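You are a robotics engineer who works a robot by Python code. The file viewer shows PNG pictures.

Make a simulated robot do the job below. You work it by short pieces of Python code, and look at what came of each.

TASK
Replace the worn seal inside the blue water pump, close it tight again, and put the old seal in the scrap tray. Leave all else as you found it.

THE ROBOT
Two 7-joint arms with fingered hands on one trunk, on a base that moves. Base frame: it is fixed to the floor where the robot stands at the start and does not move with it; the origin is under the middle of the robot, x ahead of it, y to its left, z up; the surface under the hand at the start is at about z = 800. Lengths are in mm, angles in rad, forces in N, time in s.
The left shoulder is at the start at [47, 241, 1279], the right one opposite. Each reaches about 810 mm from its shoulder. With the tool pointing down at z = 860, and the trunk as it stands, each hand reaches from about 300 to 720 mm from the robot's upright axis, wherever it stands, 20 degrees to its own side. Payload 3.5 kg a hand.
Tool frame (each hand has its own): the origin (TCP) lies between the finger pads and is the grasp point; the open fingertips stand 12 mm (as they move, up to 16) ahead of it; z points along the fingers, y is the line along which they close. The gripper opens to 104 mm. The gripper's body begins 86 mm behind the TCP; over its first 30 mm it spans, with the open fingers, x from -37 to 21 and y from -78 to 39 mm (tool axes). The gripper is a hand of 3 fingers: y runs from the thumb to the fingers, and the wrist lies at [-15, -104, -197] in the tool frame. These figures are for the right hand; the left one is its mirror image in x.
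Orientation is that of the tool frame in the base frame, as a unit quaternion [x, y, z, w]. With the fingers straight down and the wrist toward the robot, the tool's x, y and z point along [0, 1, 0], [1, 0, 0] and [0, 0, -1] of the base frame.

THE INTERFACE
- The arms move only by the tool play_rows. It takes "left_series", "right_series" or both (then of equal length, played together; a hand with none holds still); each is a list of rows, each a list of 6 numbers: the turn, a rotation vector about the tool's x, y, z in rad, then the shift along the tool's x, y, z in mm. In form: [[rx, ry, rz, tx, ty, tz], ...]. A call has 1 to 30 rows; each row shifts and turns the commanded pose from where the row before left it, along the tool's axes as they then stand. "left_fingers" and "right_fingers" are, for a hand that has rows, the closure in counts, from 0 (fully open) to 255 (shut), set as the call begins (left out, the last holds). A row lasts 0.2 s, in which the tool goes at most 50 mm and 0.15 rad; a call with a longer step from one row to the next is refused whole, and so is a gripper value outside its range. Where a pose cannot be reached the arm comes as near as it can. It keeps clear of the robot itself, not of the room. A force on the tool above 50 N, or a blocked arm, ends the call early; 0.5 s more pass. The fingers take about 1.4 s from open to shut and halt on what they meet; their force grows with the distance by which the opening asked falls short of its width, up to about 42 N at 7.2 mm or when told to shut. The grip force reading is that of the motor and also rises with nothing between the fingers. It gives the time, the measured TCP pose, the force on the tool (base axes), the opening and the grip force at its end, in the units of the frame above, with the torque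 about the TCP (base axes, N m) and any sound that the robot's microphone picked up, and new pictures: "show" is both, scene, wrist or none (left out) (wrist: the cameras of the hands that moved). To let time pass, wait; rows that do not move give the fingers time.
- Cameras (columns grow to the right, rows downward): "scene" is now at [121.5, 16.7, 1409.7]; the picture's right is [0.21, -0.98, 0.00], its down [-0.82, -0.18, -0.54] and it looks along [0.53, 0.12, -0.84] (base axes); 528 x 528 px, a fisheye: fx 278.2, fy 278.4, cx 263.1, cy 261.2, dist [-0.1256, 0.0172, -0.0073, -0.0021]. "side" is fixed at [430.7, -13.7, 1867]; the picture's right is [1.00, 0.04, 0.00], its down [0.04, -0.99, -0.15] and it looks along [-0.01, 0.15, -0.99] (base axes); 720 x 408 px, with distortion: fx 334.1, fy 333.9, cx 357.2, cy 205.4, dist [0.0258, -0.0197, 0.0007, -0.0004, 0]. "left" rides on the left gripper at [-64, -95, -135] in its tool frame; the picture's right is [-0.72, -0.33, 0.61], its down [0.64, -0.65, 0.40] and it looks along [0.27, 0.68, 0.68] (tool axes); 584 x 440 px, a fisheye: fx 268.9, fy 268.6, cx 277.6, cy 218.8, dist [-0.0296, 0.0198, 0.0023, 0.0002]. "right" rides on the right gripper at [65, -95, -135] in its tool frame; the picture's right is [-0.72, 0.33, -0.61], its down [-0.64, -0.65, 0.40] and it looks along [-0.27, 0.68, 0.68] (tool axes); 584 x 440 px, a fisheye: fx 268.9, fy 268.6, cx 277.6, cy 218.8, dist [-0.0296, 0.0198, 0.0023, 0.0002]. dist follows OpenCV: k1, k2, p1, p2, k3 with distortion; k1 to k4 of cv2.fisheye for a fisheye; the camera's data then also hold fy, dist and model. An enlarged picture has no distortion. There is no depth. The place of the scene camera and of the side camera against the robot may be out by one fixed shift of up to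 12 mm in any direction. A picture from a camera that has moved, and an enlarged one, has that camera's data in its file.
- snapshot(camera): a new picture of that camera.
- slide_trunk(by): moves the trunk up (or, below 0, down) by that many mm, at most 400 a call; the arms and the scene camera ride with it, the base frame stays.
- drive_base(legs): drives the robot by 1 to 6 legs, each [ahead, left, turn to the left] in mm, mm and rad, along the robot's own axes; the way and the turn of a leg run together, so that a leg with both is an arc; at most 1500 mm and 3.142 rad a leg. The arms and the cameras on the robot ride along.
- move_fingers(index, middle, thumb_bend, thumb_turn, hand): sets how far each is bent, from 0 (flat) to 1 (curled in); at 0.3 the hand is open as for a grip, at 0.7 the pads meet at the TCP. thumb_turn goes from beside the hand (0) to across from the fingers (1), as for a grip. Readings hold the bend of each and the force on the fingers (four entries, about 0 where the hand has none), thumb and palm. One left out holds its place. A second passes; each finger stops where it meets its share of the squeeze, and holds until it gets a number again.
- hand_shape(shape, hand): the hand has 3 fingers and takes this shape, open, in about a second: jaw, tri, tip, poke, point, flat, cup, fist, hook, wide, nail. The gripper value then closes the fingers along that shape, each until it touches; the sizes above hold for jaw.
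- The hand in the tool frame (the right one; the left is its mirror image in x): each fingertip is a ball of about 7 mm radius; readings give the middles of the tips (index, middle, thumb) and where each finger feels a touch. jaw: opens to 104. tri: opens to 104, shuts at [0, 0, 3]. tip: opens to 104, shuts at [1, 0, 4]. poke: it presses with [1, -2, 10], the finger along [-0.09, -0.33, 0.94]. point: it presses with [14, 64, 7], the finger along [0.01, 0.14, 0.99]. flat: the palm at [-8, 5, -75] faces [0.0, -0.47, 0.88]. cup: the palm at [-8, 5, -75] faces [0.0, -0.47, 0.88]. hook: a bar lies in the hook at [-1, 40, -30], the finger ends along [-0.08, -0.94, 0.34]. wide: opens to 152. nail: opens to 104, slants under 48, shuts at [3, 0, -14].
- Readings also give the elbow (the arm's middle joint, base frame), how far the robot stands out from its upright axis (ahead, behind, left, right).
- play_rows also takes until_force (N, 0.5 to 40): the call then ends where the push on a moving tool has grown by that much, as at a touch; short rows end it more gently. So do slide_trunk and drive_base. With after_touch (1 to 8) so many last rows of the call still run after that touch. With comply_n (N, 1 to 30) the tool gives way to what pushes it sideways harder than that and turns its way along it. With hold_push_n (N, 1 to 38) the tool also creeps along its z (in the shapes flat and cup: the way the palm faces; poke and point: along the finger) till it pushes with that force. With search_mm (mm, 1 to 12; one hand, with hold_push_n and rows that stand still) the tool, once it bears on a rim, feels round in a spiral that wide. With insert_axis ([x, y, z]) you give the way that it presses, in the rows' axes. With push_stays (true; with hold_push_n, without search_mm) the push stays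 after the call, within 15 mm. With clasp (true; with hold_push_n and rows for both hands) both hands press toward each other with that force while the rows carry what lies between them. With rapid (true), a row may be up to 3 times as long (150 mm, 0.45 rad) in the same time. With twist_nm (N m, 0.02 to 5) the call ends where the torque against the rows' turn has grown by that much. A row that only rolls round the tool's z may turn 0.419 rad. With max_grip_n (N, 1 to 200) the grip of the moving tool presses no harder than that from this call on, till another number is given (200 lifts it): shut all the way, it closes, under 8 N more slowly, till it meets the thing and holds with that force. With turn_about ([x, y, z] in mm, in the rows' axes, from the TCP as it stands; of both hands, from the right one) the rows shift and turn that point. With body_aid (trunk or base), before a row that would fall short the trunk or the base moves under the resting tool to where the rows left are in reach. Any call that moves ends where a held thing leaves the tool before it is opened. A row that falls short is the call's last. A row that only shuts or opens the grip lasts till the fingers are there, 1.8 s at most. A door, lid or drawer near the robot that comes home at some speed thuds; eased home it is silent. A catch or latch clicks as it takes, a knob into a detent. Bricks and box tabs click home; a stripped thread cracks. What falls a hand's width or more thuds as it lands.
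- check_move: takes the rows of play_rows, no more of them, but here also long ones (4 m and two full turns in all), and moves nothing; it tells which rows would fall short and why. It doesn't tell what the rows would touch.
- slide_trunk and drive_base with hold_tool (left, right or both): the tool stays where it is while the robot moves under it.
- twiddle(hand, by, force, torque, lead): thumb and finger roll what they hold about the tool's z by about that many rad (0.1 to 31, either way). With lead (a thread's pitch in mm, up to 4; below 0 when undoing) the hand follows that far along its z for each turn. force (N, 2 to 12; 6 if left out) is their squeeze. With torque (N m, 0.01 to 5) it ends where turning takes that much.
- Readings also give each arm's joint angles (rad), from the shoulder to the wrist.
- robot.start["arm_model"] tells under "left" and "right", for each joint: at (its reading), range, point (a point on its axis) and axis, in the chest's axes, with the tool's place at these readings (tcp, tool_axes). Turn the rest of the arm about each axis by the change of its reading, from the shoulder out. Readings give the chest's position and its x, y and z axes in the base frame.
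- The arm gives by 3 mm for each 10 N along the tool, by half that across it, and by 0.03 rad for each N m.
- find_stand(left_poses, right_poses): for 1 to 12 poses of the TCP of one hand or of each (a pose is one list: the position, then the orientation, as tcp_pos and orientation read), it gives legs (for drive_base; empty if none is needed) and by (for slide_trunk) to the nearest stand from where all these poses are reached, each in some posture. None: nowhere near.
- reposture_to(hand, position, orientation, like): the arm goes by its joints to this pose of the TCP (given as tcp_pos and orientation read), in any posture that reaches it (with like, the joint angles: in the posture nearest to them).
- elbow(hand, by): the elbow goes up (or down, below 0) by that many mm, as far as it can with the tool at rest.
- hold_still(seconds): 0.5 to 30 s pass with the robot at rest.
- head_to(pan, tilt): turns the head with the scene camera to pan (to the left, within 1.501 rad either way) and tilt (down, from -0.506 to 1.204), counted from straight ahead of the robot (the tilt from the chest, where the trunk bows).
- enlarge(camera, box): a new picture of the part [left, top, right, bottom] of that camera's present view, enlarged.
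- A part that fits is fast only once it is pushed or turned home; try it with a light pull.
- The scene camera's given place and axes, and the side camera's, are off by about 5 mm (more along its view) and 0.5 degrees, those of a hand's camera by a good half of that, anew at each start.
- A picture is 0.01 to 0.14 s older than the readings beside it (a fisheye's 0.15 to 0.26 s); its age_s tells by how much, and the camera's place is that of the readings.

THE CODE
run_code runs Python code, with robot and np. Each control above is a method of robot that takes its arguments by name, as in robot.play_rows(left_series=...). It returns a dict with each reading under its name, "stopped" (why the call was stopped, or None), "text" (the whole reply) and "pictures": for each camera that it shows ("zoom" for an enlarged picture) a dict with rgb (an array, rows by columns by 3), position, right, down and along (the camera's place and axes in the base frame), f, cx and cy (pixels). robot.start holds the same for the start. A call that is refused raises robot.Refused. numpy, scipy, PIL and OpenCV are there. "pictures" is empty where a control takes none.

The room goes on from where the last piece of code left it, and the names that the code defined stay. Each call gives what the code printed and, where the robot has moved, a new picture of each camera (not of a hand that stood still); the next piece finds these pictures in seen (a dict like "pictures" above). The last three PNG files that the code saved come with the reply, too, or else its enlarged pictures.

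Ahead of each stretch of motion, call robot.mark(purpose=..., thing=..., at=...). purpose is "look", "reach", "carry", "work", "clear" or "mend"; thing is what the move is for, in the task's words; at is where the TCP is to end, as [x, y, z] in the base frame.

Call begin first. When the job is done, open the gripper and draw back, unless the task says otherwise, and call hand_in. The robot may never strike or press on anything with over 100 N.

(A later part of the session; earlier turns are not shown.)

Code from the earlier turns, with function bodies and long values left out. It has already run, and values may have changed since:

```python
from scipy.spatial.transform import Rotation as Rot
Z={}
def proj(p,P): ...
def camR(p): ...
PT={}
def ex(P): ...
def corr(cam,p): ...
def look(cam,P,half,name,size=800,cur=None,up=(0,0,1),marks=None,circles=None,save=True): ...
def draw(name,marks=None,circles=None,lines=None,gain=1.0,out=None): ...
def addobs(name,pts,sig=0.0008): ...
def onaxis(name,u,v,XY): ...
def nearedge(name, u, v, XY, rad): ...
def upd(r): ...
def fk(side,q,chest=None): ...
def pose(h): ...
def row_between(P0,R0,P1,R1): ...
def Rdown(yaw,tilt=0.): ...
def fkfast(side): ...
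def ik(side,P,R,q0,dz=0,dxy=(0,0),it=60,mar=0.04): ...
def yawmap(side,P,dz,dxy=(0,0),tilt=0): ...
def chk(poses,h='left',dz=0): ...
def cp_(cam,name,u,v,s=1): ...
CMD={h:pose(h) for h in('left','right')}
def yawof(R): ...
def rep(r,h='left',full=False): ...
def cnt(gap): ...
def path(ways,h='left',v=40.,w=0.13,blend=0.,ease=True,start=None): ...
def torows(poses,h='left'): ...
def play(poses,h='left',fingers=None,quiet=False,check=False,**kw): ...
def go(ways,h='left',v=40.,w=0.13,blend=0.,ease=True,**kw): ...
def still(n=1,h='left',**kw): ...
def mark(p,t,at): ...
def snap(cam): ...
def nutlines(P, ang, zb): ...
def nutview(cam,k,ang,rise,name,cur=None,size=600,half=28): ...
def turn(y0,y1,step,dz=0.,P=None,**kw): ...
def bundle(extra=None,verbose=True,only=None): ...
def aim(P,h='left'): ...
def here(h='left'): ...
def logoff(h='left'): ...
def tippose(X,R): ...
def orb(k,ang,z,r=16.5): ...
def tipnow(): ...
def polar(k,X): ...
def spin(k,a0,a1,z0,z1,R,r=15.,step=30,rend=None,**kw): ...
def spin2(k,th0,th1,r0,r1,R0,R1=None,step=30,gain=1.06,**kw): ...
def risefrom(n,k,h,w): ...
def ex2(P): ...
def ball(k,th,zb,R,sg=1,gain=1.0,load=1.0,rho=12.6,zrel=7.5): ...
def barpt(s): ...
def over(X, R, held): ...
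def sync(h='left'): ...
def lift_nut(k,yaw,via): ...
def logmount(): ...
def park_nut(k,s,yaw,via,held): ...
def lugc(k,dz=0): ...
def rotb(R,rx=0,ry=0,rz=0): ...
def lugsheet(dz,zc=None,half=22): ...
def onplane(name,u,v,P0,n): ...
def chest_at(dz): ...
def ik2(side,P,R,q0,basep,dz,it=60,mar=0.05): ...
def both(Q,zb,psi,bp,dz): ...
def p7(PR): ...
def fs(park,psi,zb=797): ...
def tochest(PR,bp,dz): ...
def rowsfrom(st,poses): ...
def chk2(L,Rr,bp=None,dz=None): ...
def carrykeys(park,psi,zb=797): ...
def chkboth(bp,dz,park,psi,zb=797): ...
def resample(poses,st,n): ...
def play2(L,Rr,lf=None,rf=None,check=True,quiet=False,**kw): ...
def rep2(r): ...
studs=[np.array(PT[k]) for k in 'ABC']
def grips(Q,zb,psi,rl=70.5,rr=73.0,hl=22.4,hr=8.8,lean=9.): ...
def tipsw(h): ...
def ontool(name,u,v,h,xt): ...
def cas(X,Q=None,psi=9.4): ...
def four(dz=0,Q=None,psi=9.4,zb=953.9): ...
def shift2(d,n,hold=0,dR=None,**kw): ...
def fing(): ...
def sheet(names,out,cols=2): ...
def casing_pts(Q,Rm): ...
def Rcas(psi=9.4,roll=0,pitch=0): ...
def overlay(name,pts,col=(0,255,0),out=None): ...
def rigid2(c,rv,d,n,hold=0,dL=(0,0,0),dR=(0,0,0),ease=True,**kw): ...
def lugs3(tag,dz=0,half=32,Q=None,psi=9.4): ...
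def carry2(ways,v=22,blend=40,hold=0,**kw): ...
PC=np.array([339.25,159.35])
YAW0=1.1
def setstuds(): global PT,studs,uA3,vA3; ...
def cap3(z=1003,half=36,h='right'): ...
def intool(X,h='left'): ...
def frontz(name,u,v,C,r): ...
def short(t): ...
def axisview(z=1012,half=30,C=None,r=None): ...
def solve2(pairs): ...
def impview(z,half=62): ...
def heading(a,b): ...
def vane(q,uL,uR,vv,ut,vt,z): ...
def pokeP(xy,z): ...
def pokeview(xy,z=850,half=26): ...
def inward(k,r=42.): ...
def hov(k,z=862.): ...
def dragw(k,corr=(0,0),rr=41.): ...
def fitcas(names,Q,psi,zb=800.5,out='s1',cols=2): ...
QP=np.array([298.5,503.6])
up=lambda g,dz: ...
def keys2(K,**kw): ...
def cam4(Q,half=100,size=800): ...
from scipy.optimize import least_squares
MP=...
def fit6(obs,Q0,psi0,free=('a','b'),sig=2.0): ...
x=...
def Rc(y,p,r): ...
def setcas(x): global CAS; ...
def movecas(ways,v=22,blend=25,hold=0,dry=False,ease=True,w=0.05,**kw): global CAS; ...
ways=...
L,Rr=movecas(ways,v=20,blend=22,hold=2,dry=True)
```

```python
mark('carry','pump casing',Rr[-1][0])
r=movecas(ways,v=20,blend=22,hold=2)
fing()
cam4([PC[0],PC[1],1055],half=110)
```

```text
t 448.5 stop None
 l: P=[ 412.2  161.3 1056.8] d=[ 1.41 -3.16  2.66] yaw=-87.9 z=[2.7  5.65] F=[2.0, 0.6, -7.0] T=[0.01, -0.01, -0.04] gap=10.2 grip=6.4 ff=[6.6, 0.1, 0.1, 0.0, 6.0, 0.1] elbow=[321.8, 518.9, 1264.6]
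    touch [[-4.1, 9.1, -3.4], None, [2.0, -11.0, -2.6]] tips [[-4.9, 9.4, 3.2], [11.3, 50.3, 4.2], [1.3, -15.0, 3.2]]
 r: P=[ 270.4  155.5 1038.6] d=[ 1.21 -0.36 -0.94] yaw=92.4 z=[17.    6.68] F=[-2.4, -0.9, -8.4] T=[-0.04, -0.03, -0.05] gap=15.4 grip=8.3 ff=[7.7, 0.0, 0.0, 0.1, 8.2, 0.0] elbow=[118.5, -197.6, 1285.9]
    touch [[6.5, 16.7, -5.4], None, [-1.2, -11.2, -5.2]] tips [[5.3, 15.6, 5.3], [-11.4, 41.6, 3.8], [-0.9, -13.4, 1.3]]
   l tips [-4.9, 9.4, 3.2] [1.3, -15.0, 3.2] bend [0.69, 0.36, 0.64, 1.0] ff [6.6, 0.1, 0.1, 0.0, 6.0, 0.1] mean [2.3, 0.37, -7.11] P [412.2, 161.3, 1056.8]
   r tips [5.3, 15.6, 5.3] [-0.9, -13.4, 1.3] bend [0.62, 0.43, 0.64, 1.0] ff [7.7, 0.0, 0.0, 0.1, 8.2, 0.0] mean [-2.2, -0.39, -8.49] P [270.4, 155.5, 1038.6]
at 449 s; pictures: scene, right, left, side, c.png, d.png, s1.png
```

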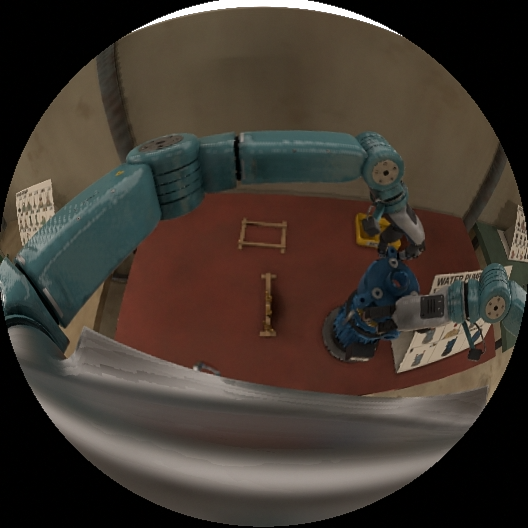

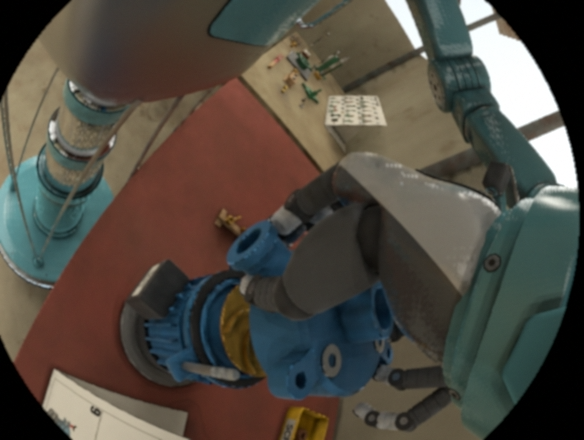

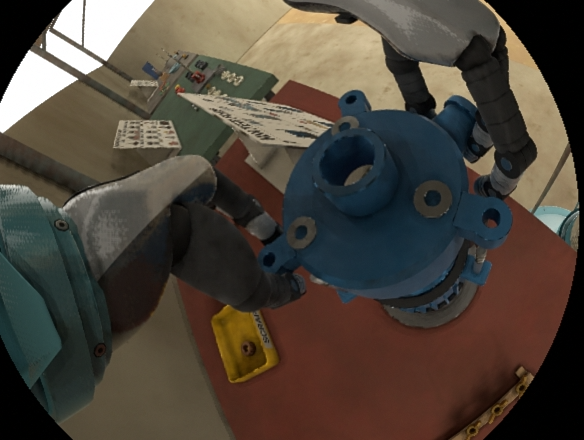

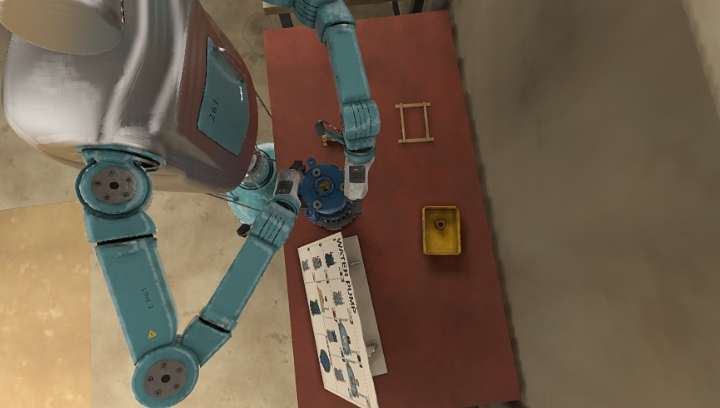

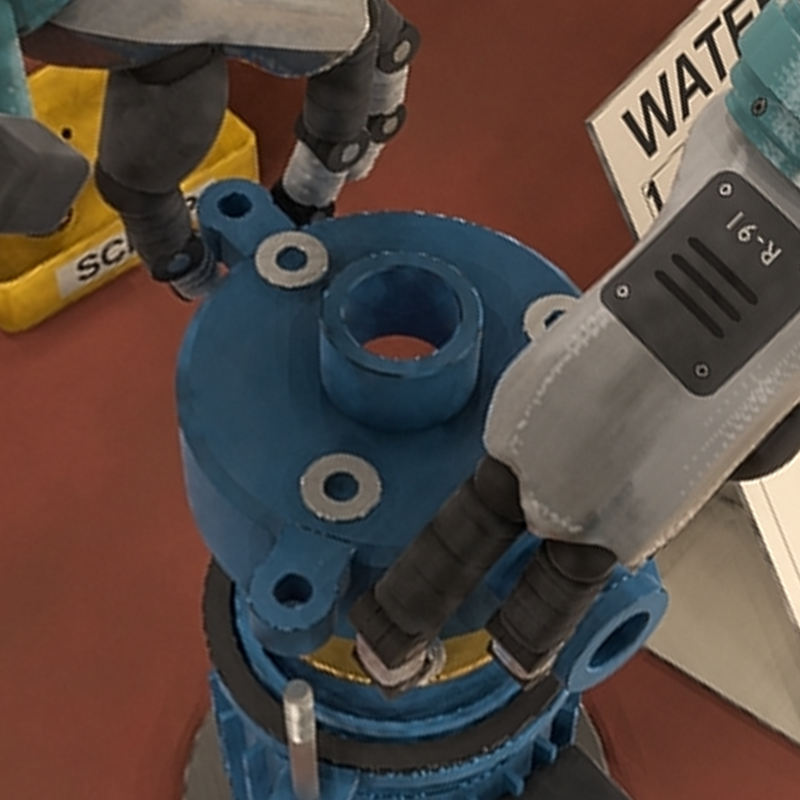

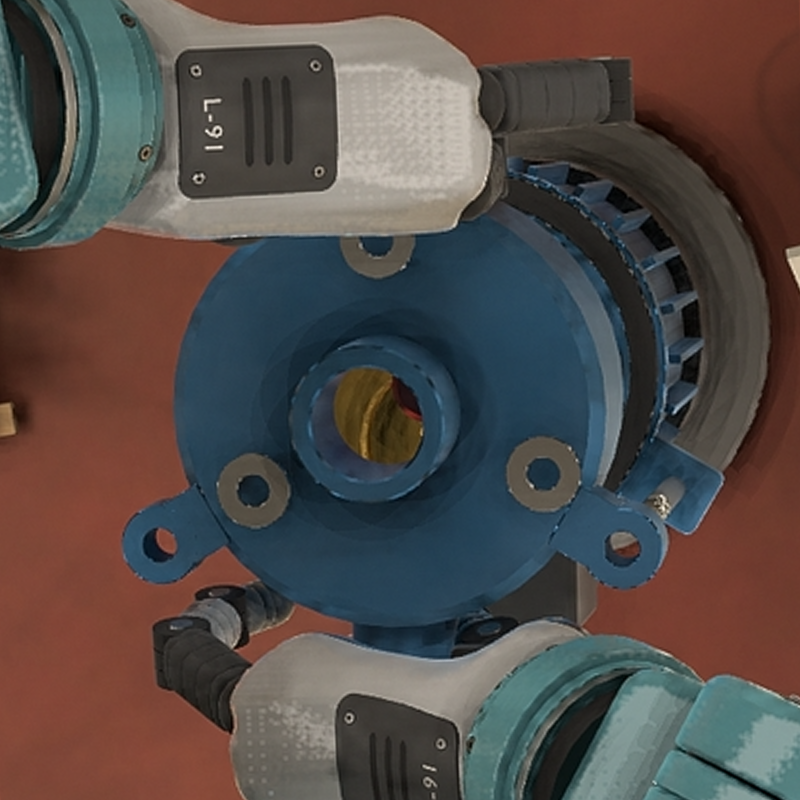

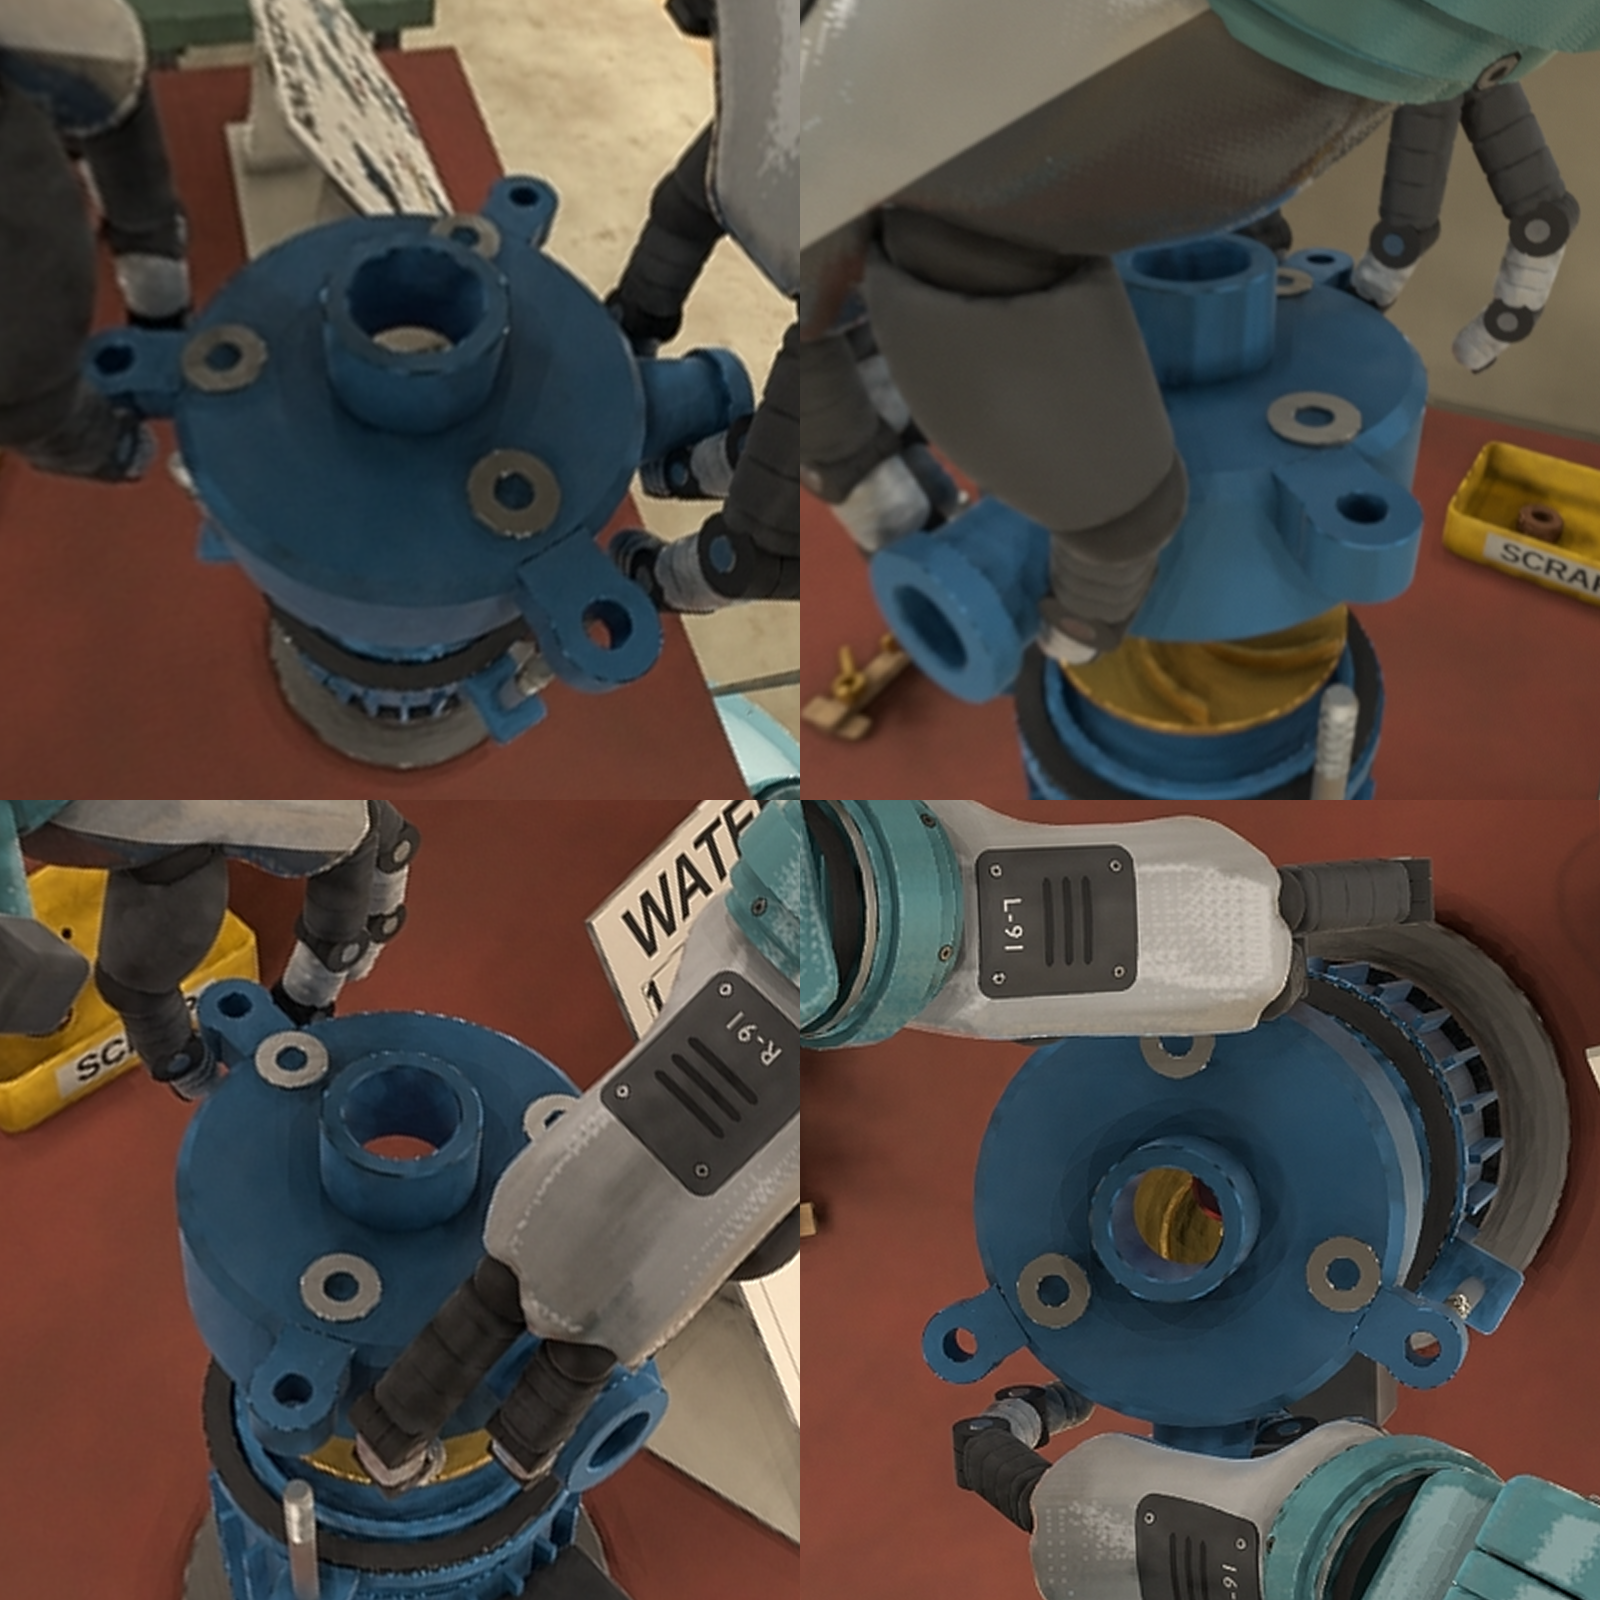

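```python
x=fit6({'a':dict(A=(114,358),B=(607,622),C=(524,196),O=(415,294)),'b':dict(C=(561,507),A=(521,260),O=(393,260)),
 'c':dict(A=(235,205),B=(291,589),O=(403,307)),'d':dict(B=(159,544),C=(622,545),O=(372,421))},np.r_[PC[:2],1028],1)
print(PT,studs)
sB=np.array([301.5,222.7,1017.8]); sC=np.array([303.3,94.3,1017.8]); sA=np.array([412.4,161.3,1017.8])
ST={'A':sA,'B':sB,'C':sC}
def lugviews(x,half=45,size=600,dz=None):
    Rm=Rc(*x[3:6]); names=[]
    for cam,k in(('scene','B'),('left','B'),('side','B'),('right','C'),('side','C'),('left','C'),('scene','A'),('left','A'),('right','A')):
        H=Rm@MP[k]+x[:3]; n=cam[:2]+k; names.append(n)
        look(cam,(H+ST[k])/2,half,n,size=size,save=False); draw(n,marks=[ST[k]],circles=[(H,5.0,(255,255,0))])
    sheet(names,'s1',3)
lugviews(x)
```

```text
Q [ 339.46  161.01 1028.22] yaw,pitch(A down +),roll(B up +) [ 1.15 -1.71  1.09] offs [-1.77 -1.28  1.23 -0.87 -0.37  0.59] rms 1.127764578778192
{'A': array([ 412.84,  160.76, 1017.8 ]), 'B': array([ 301.23,  222.37, 1017.8 ]), 'C': array([ 303.68,   94.92, 1017.8 ])} [array([ 412.84,  160.76, 1017.8 ]), array([ 301.23,  222.37, 1017.8 ]), array([ 303.68,   94.92, 1017.8 ])]
at 449 s; pictures: leA.png, riA.png, s1.png
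```

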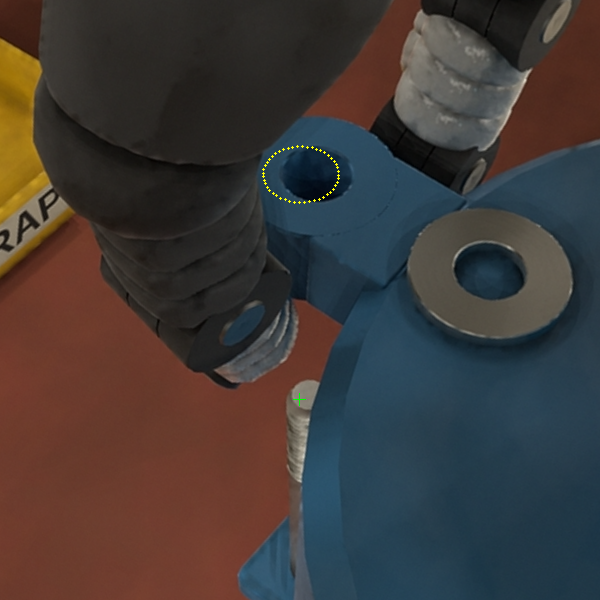

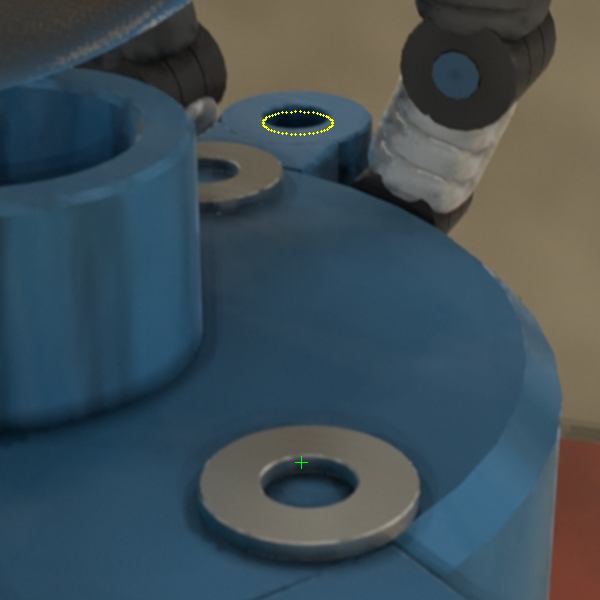

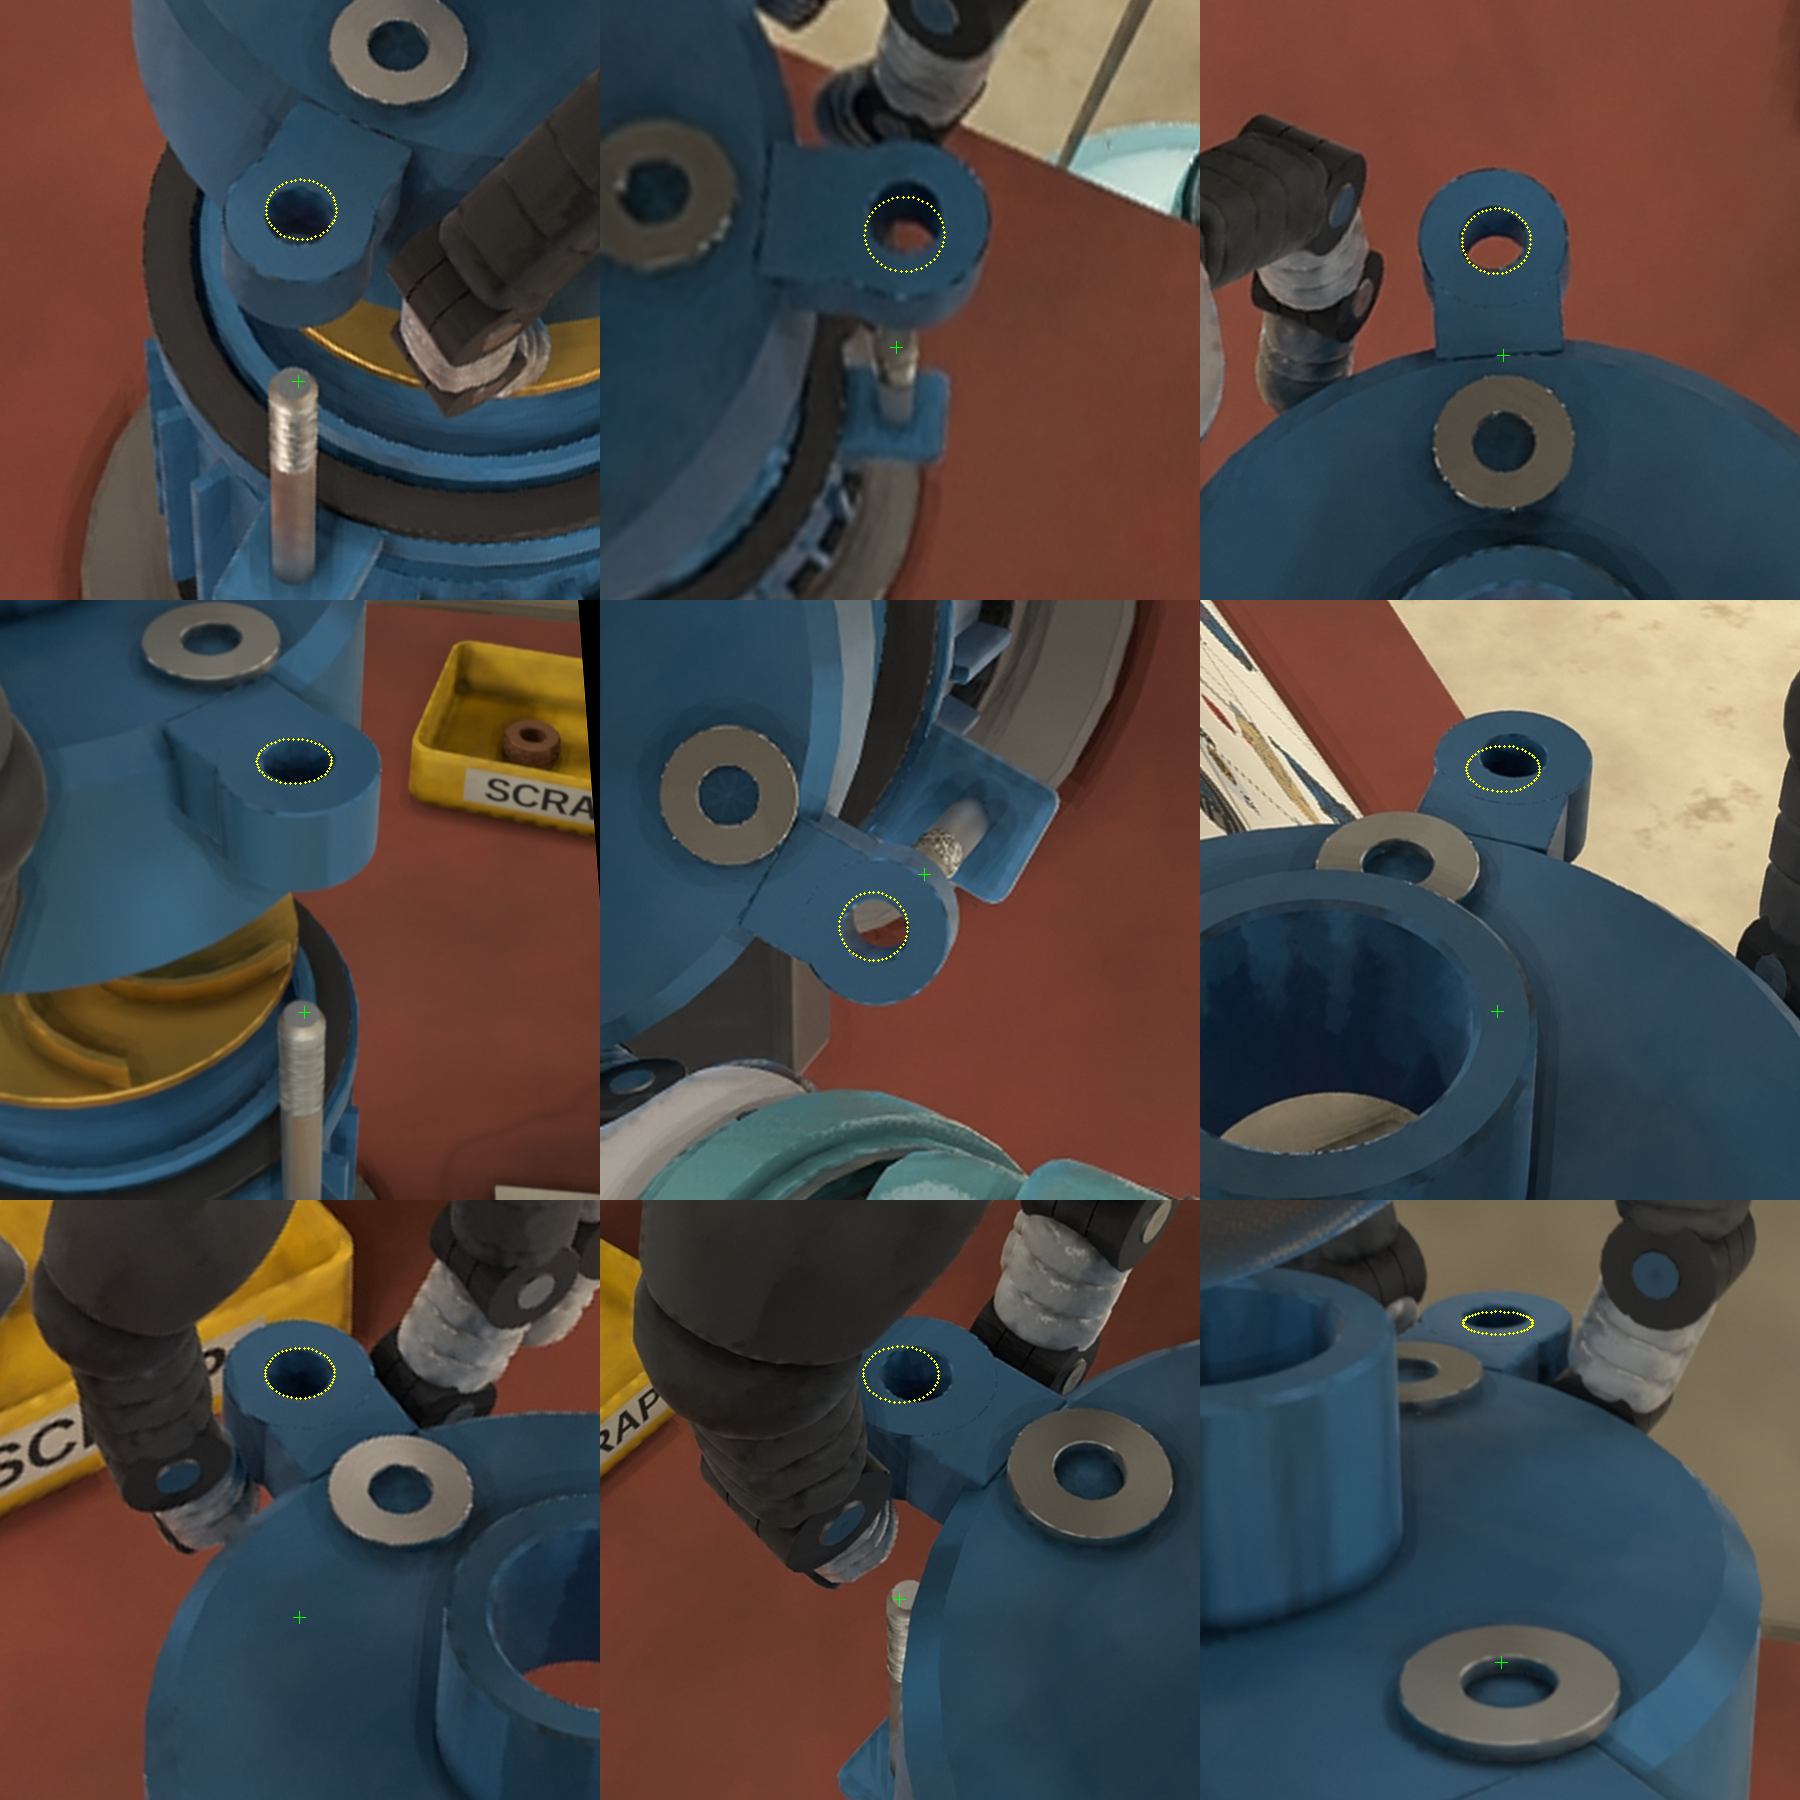

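```python
def fitj(holes,stud,x0,sig={'sc':1.,'si':1.,'le':2.,'ri':2.},prior=None):
    cams=list(sig); 
    def f(x):
        Rm=Rc(*x[3:6]); e=[]; off={c:x[9+3*i:12+3*i] for i,c in enumerate(cams)}
        for n,k,u,v in holes:
            q=Z[n]; X=Rm@MP[k]+x[:3]+off[q['cam'][:2]]
            e+=list((proj(q,X)-[u,v])*np.linalg.norm(X-q['position'])/q['f']/0.3)
        for n,k,u,v in stud:
            q=Z[n]; X=Rc(x[8],0,0)@np.r_[MP[k][:2],0]+[x[6],x[7],1017.8]+off[q['cam'][:2]]
            d=(proj(q,X)-[u,v if v is not None else 0])*np.linalg.norm(X-q['position'])/q['f']/0.3
            e+=list(d if v is not None else d[:1])
        pr=[] if prior is None else list((x[4:6]-prior)/0.7)
        return np.r_[e,(x[6]-PC[0])/0.8,(x[7]-PC[1])/0.8,(x[8]-YAW0)/0.6,pr,np.concatenate([off[c]/sig[c] for c in cams])]
    s=least_squares(f,np.r_[x0[:6],PC[0],PC[1],YAW0,np.zeros(3*len(cams))]); x=s.x
    print('casing',x[:6],'pump',x[6:9],'rms',np.sqrt(np.mean(s.fun**2))); print(' offs',x[9:].reshape(-1,3).round(1).tolist())
    for k in 'ABC':
        Hb=Rc(*x[3:6])@(MP[k]-[0,0,14])+x[:3]; St=Rc(x[8],0,0)@np.r_[MP[k][:2],0]+[x[6],x[7],1017.8]; print('  ',k,'hole bottom - stud top',Hb-St)
    return x
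holes=[('scB','B',301,212),('leB','B',305,217),('siB','B',296,237),('riC','C',296,162),('siC','C',278,323),('leC','C',312,155),('scA','A',300,174),('leA','A',316,175),('riA','A',297,117),
       ('a','O',415,294),('b','O',393,260),('c','O',403,307),('d','O',372,421)]
stud=[('scB','B',294,381),('leB','B',297,None),('riC','C',302,412),('leA','A',307,394)]
x=fitj(holes,stud,x)
```

```text
casing [ 338.78  160.85 1028.94    1.25   -1.59    1.32] pump [339.44 159.4    0.88] rms 0.8301203257068002
 offs [[0.0, 0.7, 0.2], [0.8, -0.3, 0.5], [-1.2, -0.7, 0.3], [-0.9, -0.5, 0.3]]
   A hole bottom - stud top [-1.49  1.22 42.57]
   B hole bottom - stud top [-1.88  0.5  40.97]
   C hole bottom - stud top [-0.99  0.55 38.03]
at 449 s; pictures: none, as the robot has not moved
```

```python
setcas(x); PU=x[6:9].copy()
ways=[(np.r_[PU[:2],1014.],Rc(PU[2],0,0)),(np.r_[PU[:2],992.5],Rc(PU[2],0,0))]
mark('carry','pump casing',CMD['right'][0]+[0,0,-36])
r=movecas(ways,v=6,blend=5,hold=2,w=0.02)
fing()
x=np.r_[CAS[0],PU[2],0,0]
def lugviews(x,half=28,size=600):
    Rm=Rc(*x[3:6]); names=[]
    for cam,k in(('scene','B'),('left','B'),('side','B'),('right','C'),('side','C'),('left','C'),('scene','A'),('left','A'),('right','A')):
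        H=Rm@MP[k]+x[:3]; n=cam[:2]+k; names.append(n); St=Rc(PU[2],0,0)@np.r_[MP[k][:2],0]+[PU[0],PU[1],1017.8]
        look(cam,H-[0,0,12],half,n,size=size,save=False); draw(n,marks=[St],circles=[(H,5.0,(255,255,0))])
    sheet(names,'s1',3)
lugviews(x)
```

```text
t 451.5 stop None
 l: P=[ 412.4  159.6 1019.7] d=[ 0.27 -3.5   4.07] yaw=-88.4 z=[0.16 3.  ] F=[3.5, 0.7, -6.6] T=[0.03, -0.03, 0.01] gap=10.2 grip=5.9 ff=[6.5, 0.0, 0.0, 0.0, 6.0, 0.0] elbow=[311.5, 516.6, 1234.2]
    touch [[-4.2, 9.4, -4.0], None, [1.5, -10.6, -2.6]] tips [[-4.2, 8.9, 2.7], [11.3, 50.3, 4.2], [1.3, -15.0, 3.2]]
 r: P=[ 270.9  154.3 1005.6] d=[ 0.76 -0.84  0.49] yaw=92.2 z=[14.29  4.05] F=[-3.2, -0.6, -7.9] T=[-0.04, -0.03, -0.02] gap=15.4 grip=7.7 ff=[7.7, 0.0, 0.1, 0.0, 8.1, 0.0] elbow=[128.9, -192.9, 1271.9]
    touch [[7.2, 16.2, -6.1], None, [-0.8, -10.9, -5.0]] tips [[5.3, 15.6, 5.3], [-11.4, 41.6, 3.8], [-0.9, -13.4, 1.3]]
   l tips [-4.2, 8.9, 2.7] [1.3, -15.0, 3.2] bend [0.69, 0.36, 0.64, 1.0] ff [6.5, 0.0, 0.0, 0.0, 6.0, 0.0] mean [1.18, 0.38, -7.24] P [412.4, 159.6, 1019.7]
   r tips [5.3, 15.6, 5.3] [-0.9, -13.4, 1.3] bend [0.62, 0.43, 0.64, 1.0] ff [7.7, 0.0, 0.1, 0.0, 8.1, 0.0] mean [-1.24, -0.51, -8.03] P [270.9, 154.3, 1005.6]
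at 452 s; pictures: scene, right, left, side, leA.png, riA.png, s1.png
```

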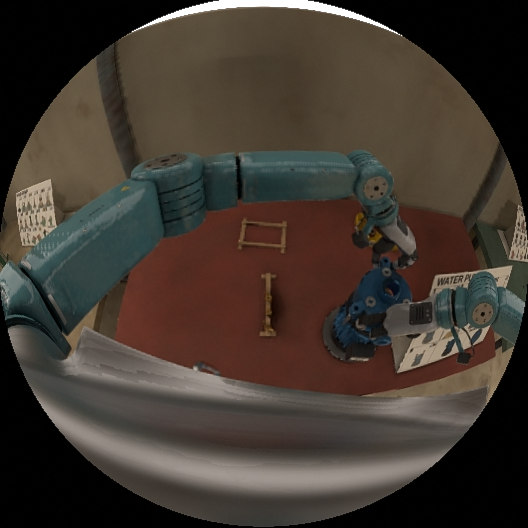

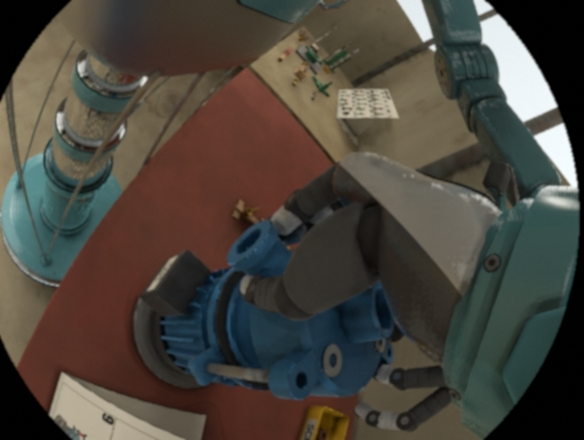

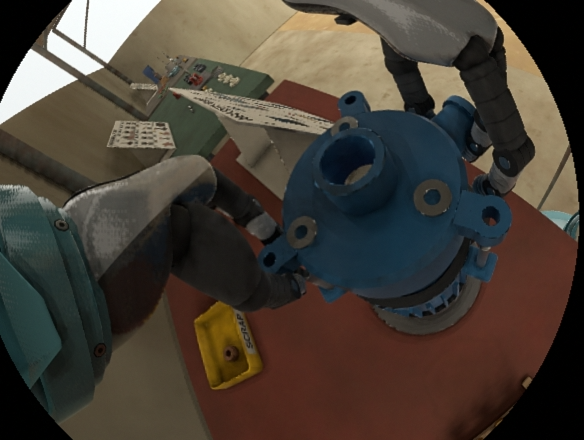

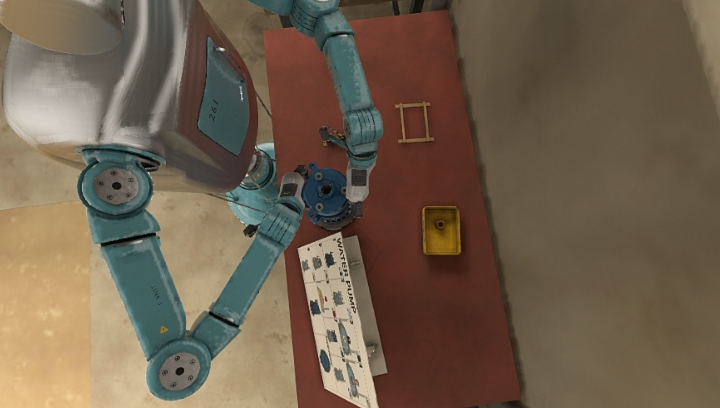

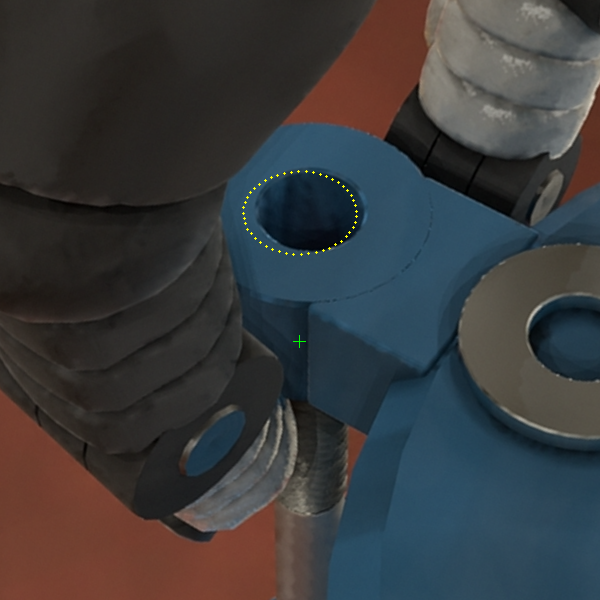

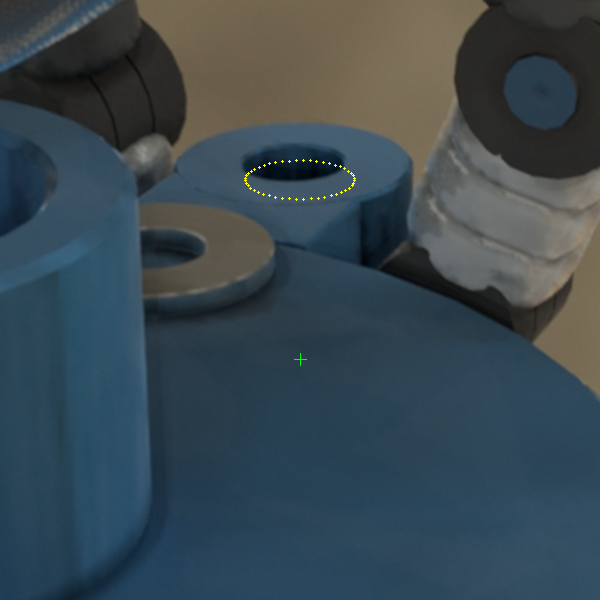

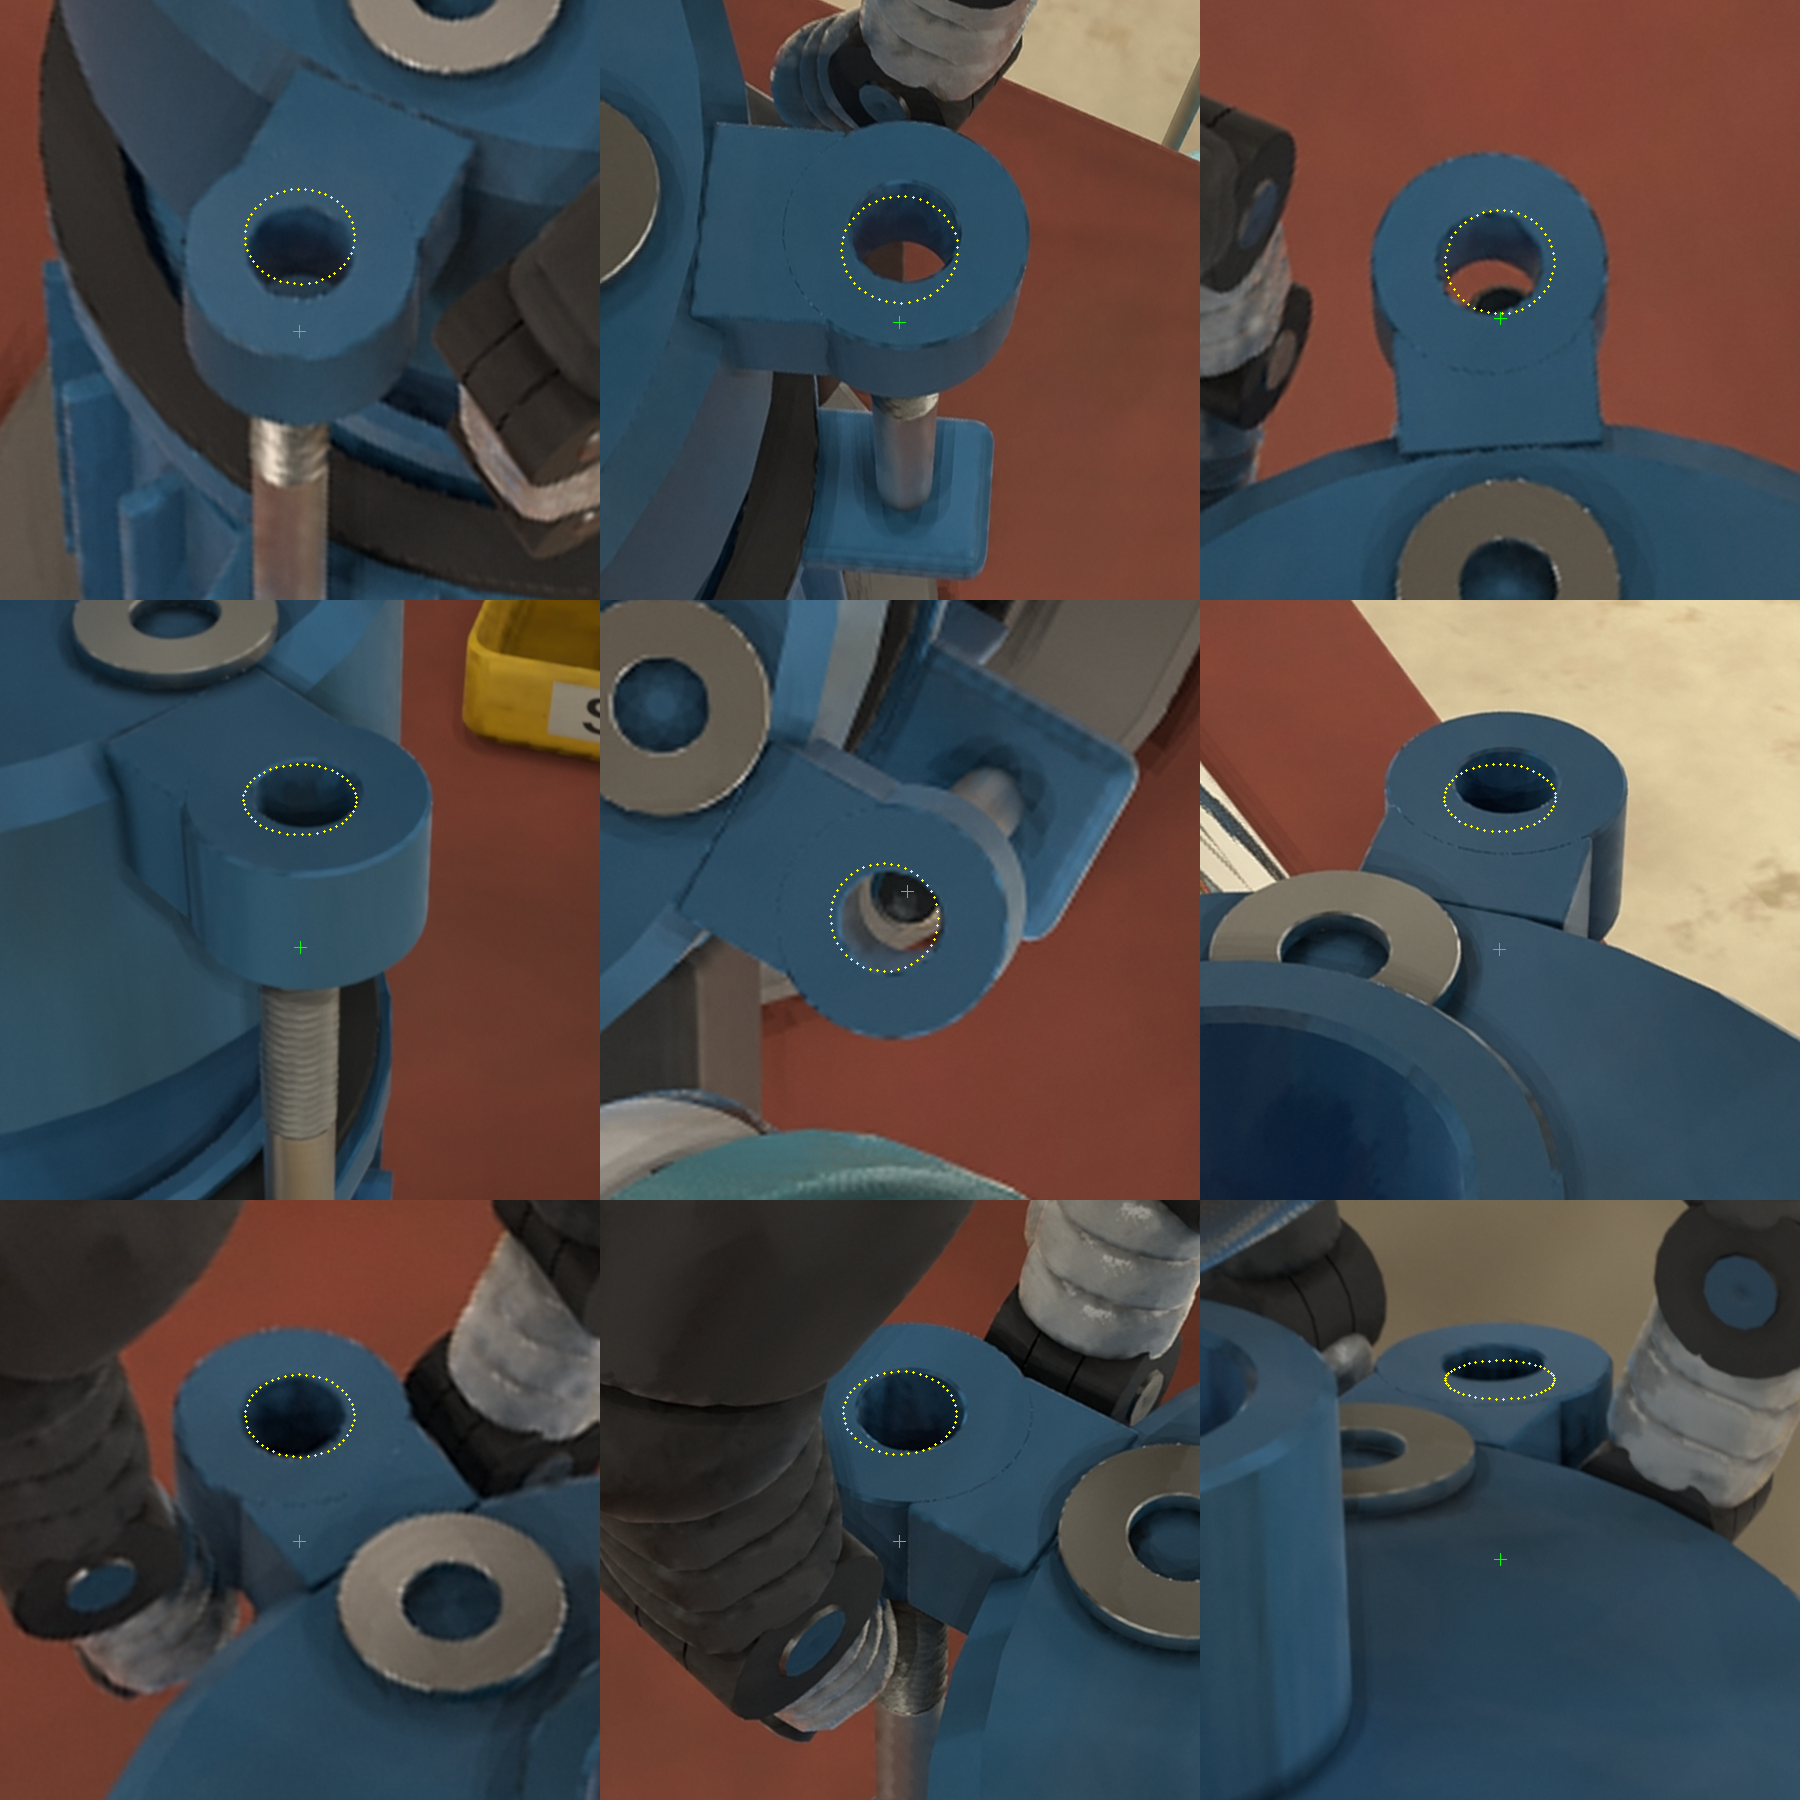

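```python
holes=[('scB','B',302,251),('leB','B',305,231),('siB','B',291,262),('riC','C',308,196),('siC','C',291,321),('leC','C',307,181),('scA','A',294,214),('leA','A',311,209),('riA','A',294,162)]
stud=[('scB','B',289,None),('leB','B',306,None),('riC','C',300,None),('leA','A',313,None),('siC','C',307,297),('siB','B',299,313)]
x=fitj(holes,stud,x)
```

```text
casing [339.38 158.69 993.23   1.29  -0.7   -0.73] pump [339.   159.57   0.7 ] rms 0.41849790100480794
 offs [[-0.0, 0.8, -0.2], [0.1, -0.2, 0.6], [-0.8, -0.3, -0.1], [-1.3, -0.9, 0.7]]
   A hole bottom - stud top [-0.    0.24  5.73]
   B hole bottom - stud top [-0.61 -0.9   3.57]
   C hole bottom - stud top [ 0.66 -0.87  5.19]
at 452 s; pictures: none, as the robot has not moved
```

```python
setcas(x); PU=x[6:9].copy()
ways=[(np.r_[PU[:2],992.],Rc(PU[2],0,0)),(np.r_[PU[:2],974.],Rc(PU[2],0,0))]
L,Rr=movecas(ways[:1],v=1,w=0.01,ease=False,dry=True); print(len(L))
mark('carry','pump casing',CMD['right'][0]+[0,0,-19])
keep=(dict(CMD),CAS)
r=movecas(ways,v=2.5,blend=0,w=0.01,ease=False,hold=1,until_force=4)
fing()
x=np.r_[CAS[0],PU[2],0,0]
lugviews(x)
```

```text
3
t 453.9 stop None
 l: P=[413.5 159.1 999.2] d=[ 1.44 -3.86  3.66] yaw=-88.8 z=[-1.25  4.38] F=[1.1, 0.6, -7.6] T=[0.02, -0.02, -0.06] gap=10.3 grip=6.1 ff=[6.6, 0.0, 0.0, 0.0, 6.1, 0.0] elbow=[308.2, 508.5, 1226.7]
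    touch [[-3.7, 8.8, -3.2], None, [1.5, -10.8, -3.3]] tips [[-4.7, 9.7, 3.0], [11.3, 50.3, 4.2], [1.3, -15.0, 3.2]]
 r: P=[271.7 156.3 986.6] d=[ 1.83 -0.26 -0.1 ] yaw=91.5 z=[12.92  5.33] F=[-0.3, 0.5, -8.0] T=[0.0, -0.04, -0.07] gap=15.4 grip=8.3 ff=[7.5, 0.1, 0.0, 0.0, 8.0, 0.0] elbow=[129.7, -189.0, 1260.4]
    touch [[7.1, 17.0, -5.7], None, [-1.0, -11.4, -5.1]] tips [[5.3, 15.6, 5.3], [-11.4, 41.6, 3.8], [-0.9, -13.4, 1.3]]
   l tips [-4.7, 9.7, 3.0] [1.3, -15.0, 3.2] bend [0.69, 0.36, 0.64, 1.0] ff [6.6, 0.0, 0.0, 0.0, 6.1, 0.0] mean [1.18, 0.38, -7.24] P [413.5, 159.1, 999.2]
   r tips [5.3, 15.6, 5.3] [-0.9, -13.4, 1.3] bend [0.62, 0.43, 0.64, 1.0] ff [7.5, 0.1, 0.0, 0.0, 8.0, 0.0] mean [-1.24, -0.51, -8.03] P [271.7, 156.3, 986.6]
at 454 s; pictures: scene, right, left, side, leA.png, riA.png, s1.png
```

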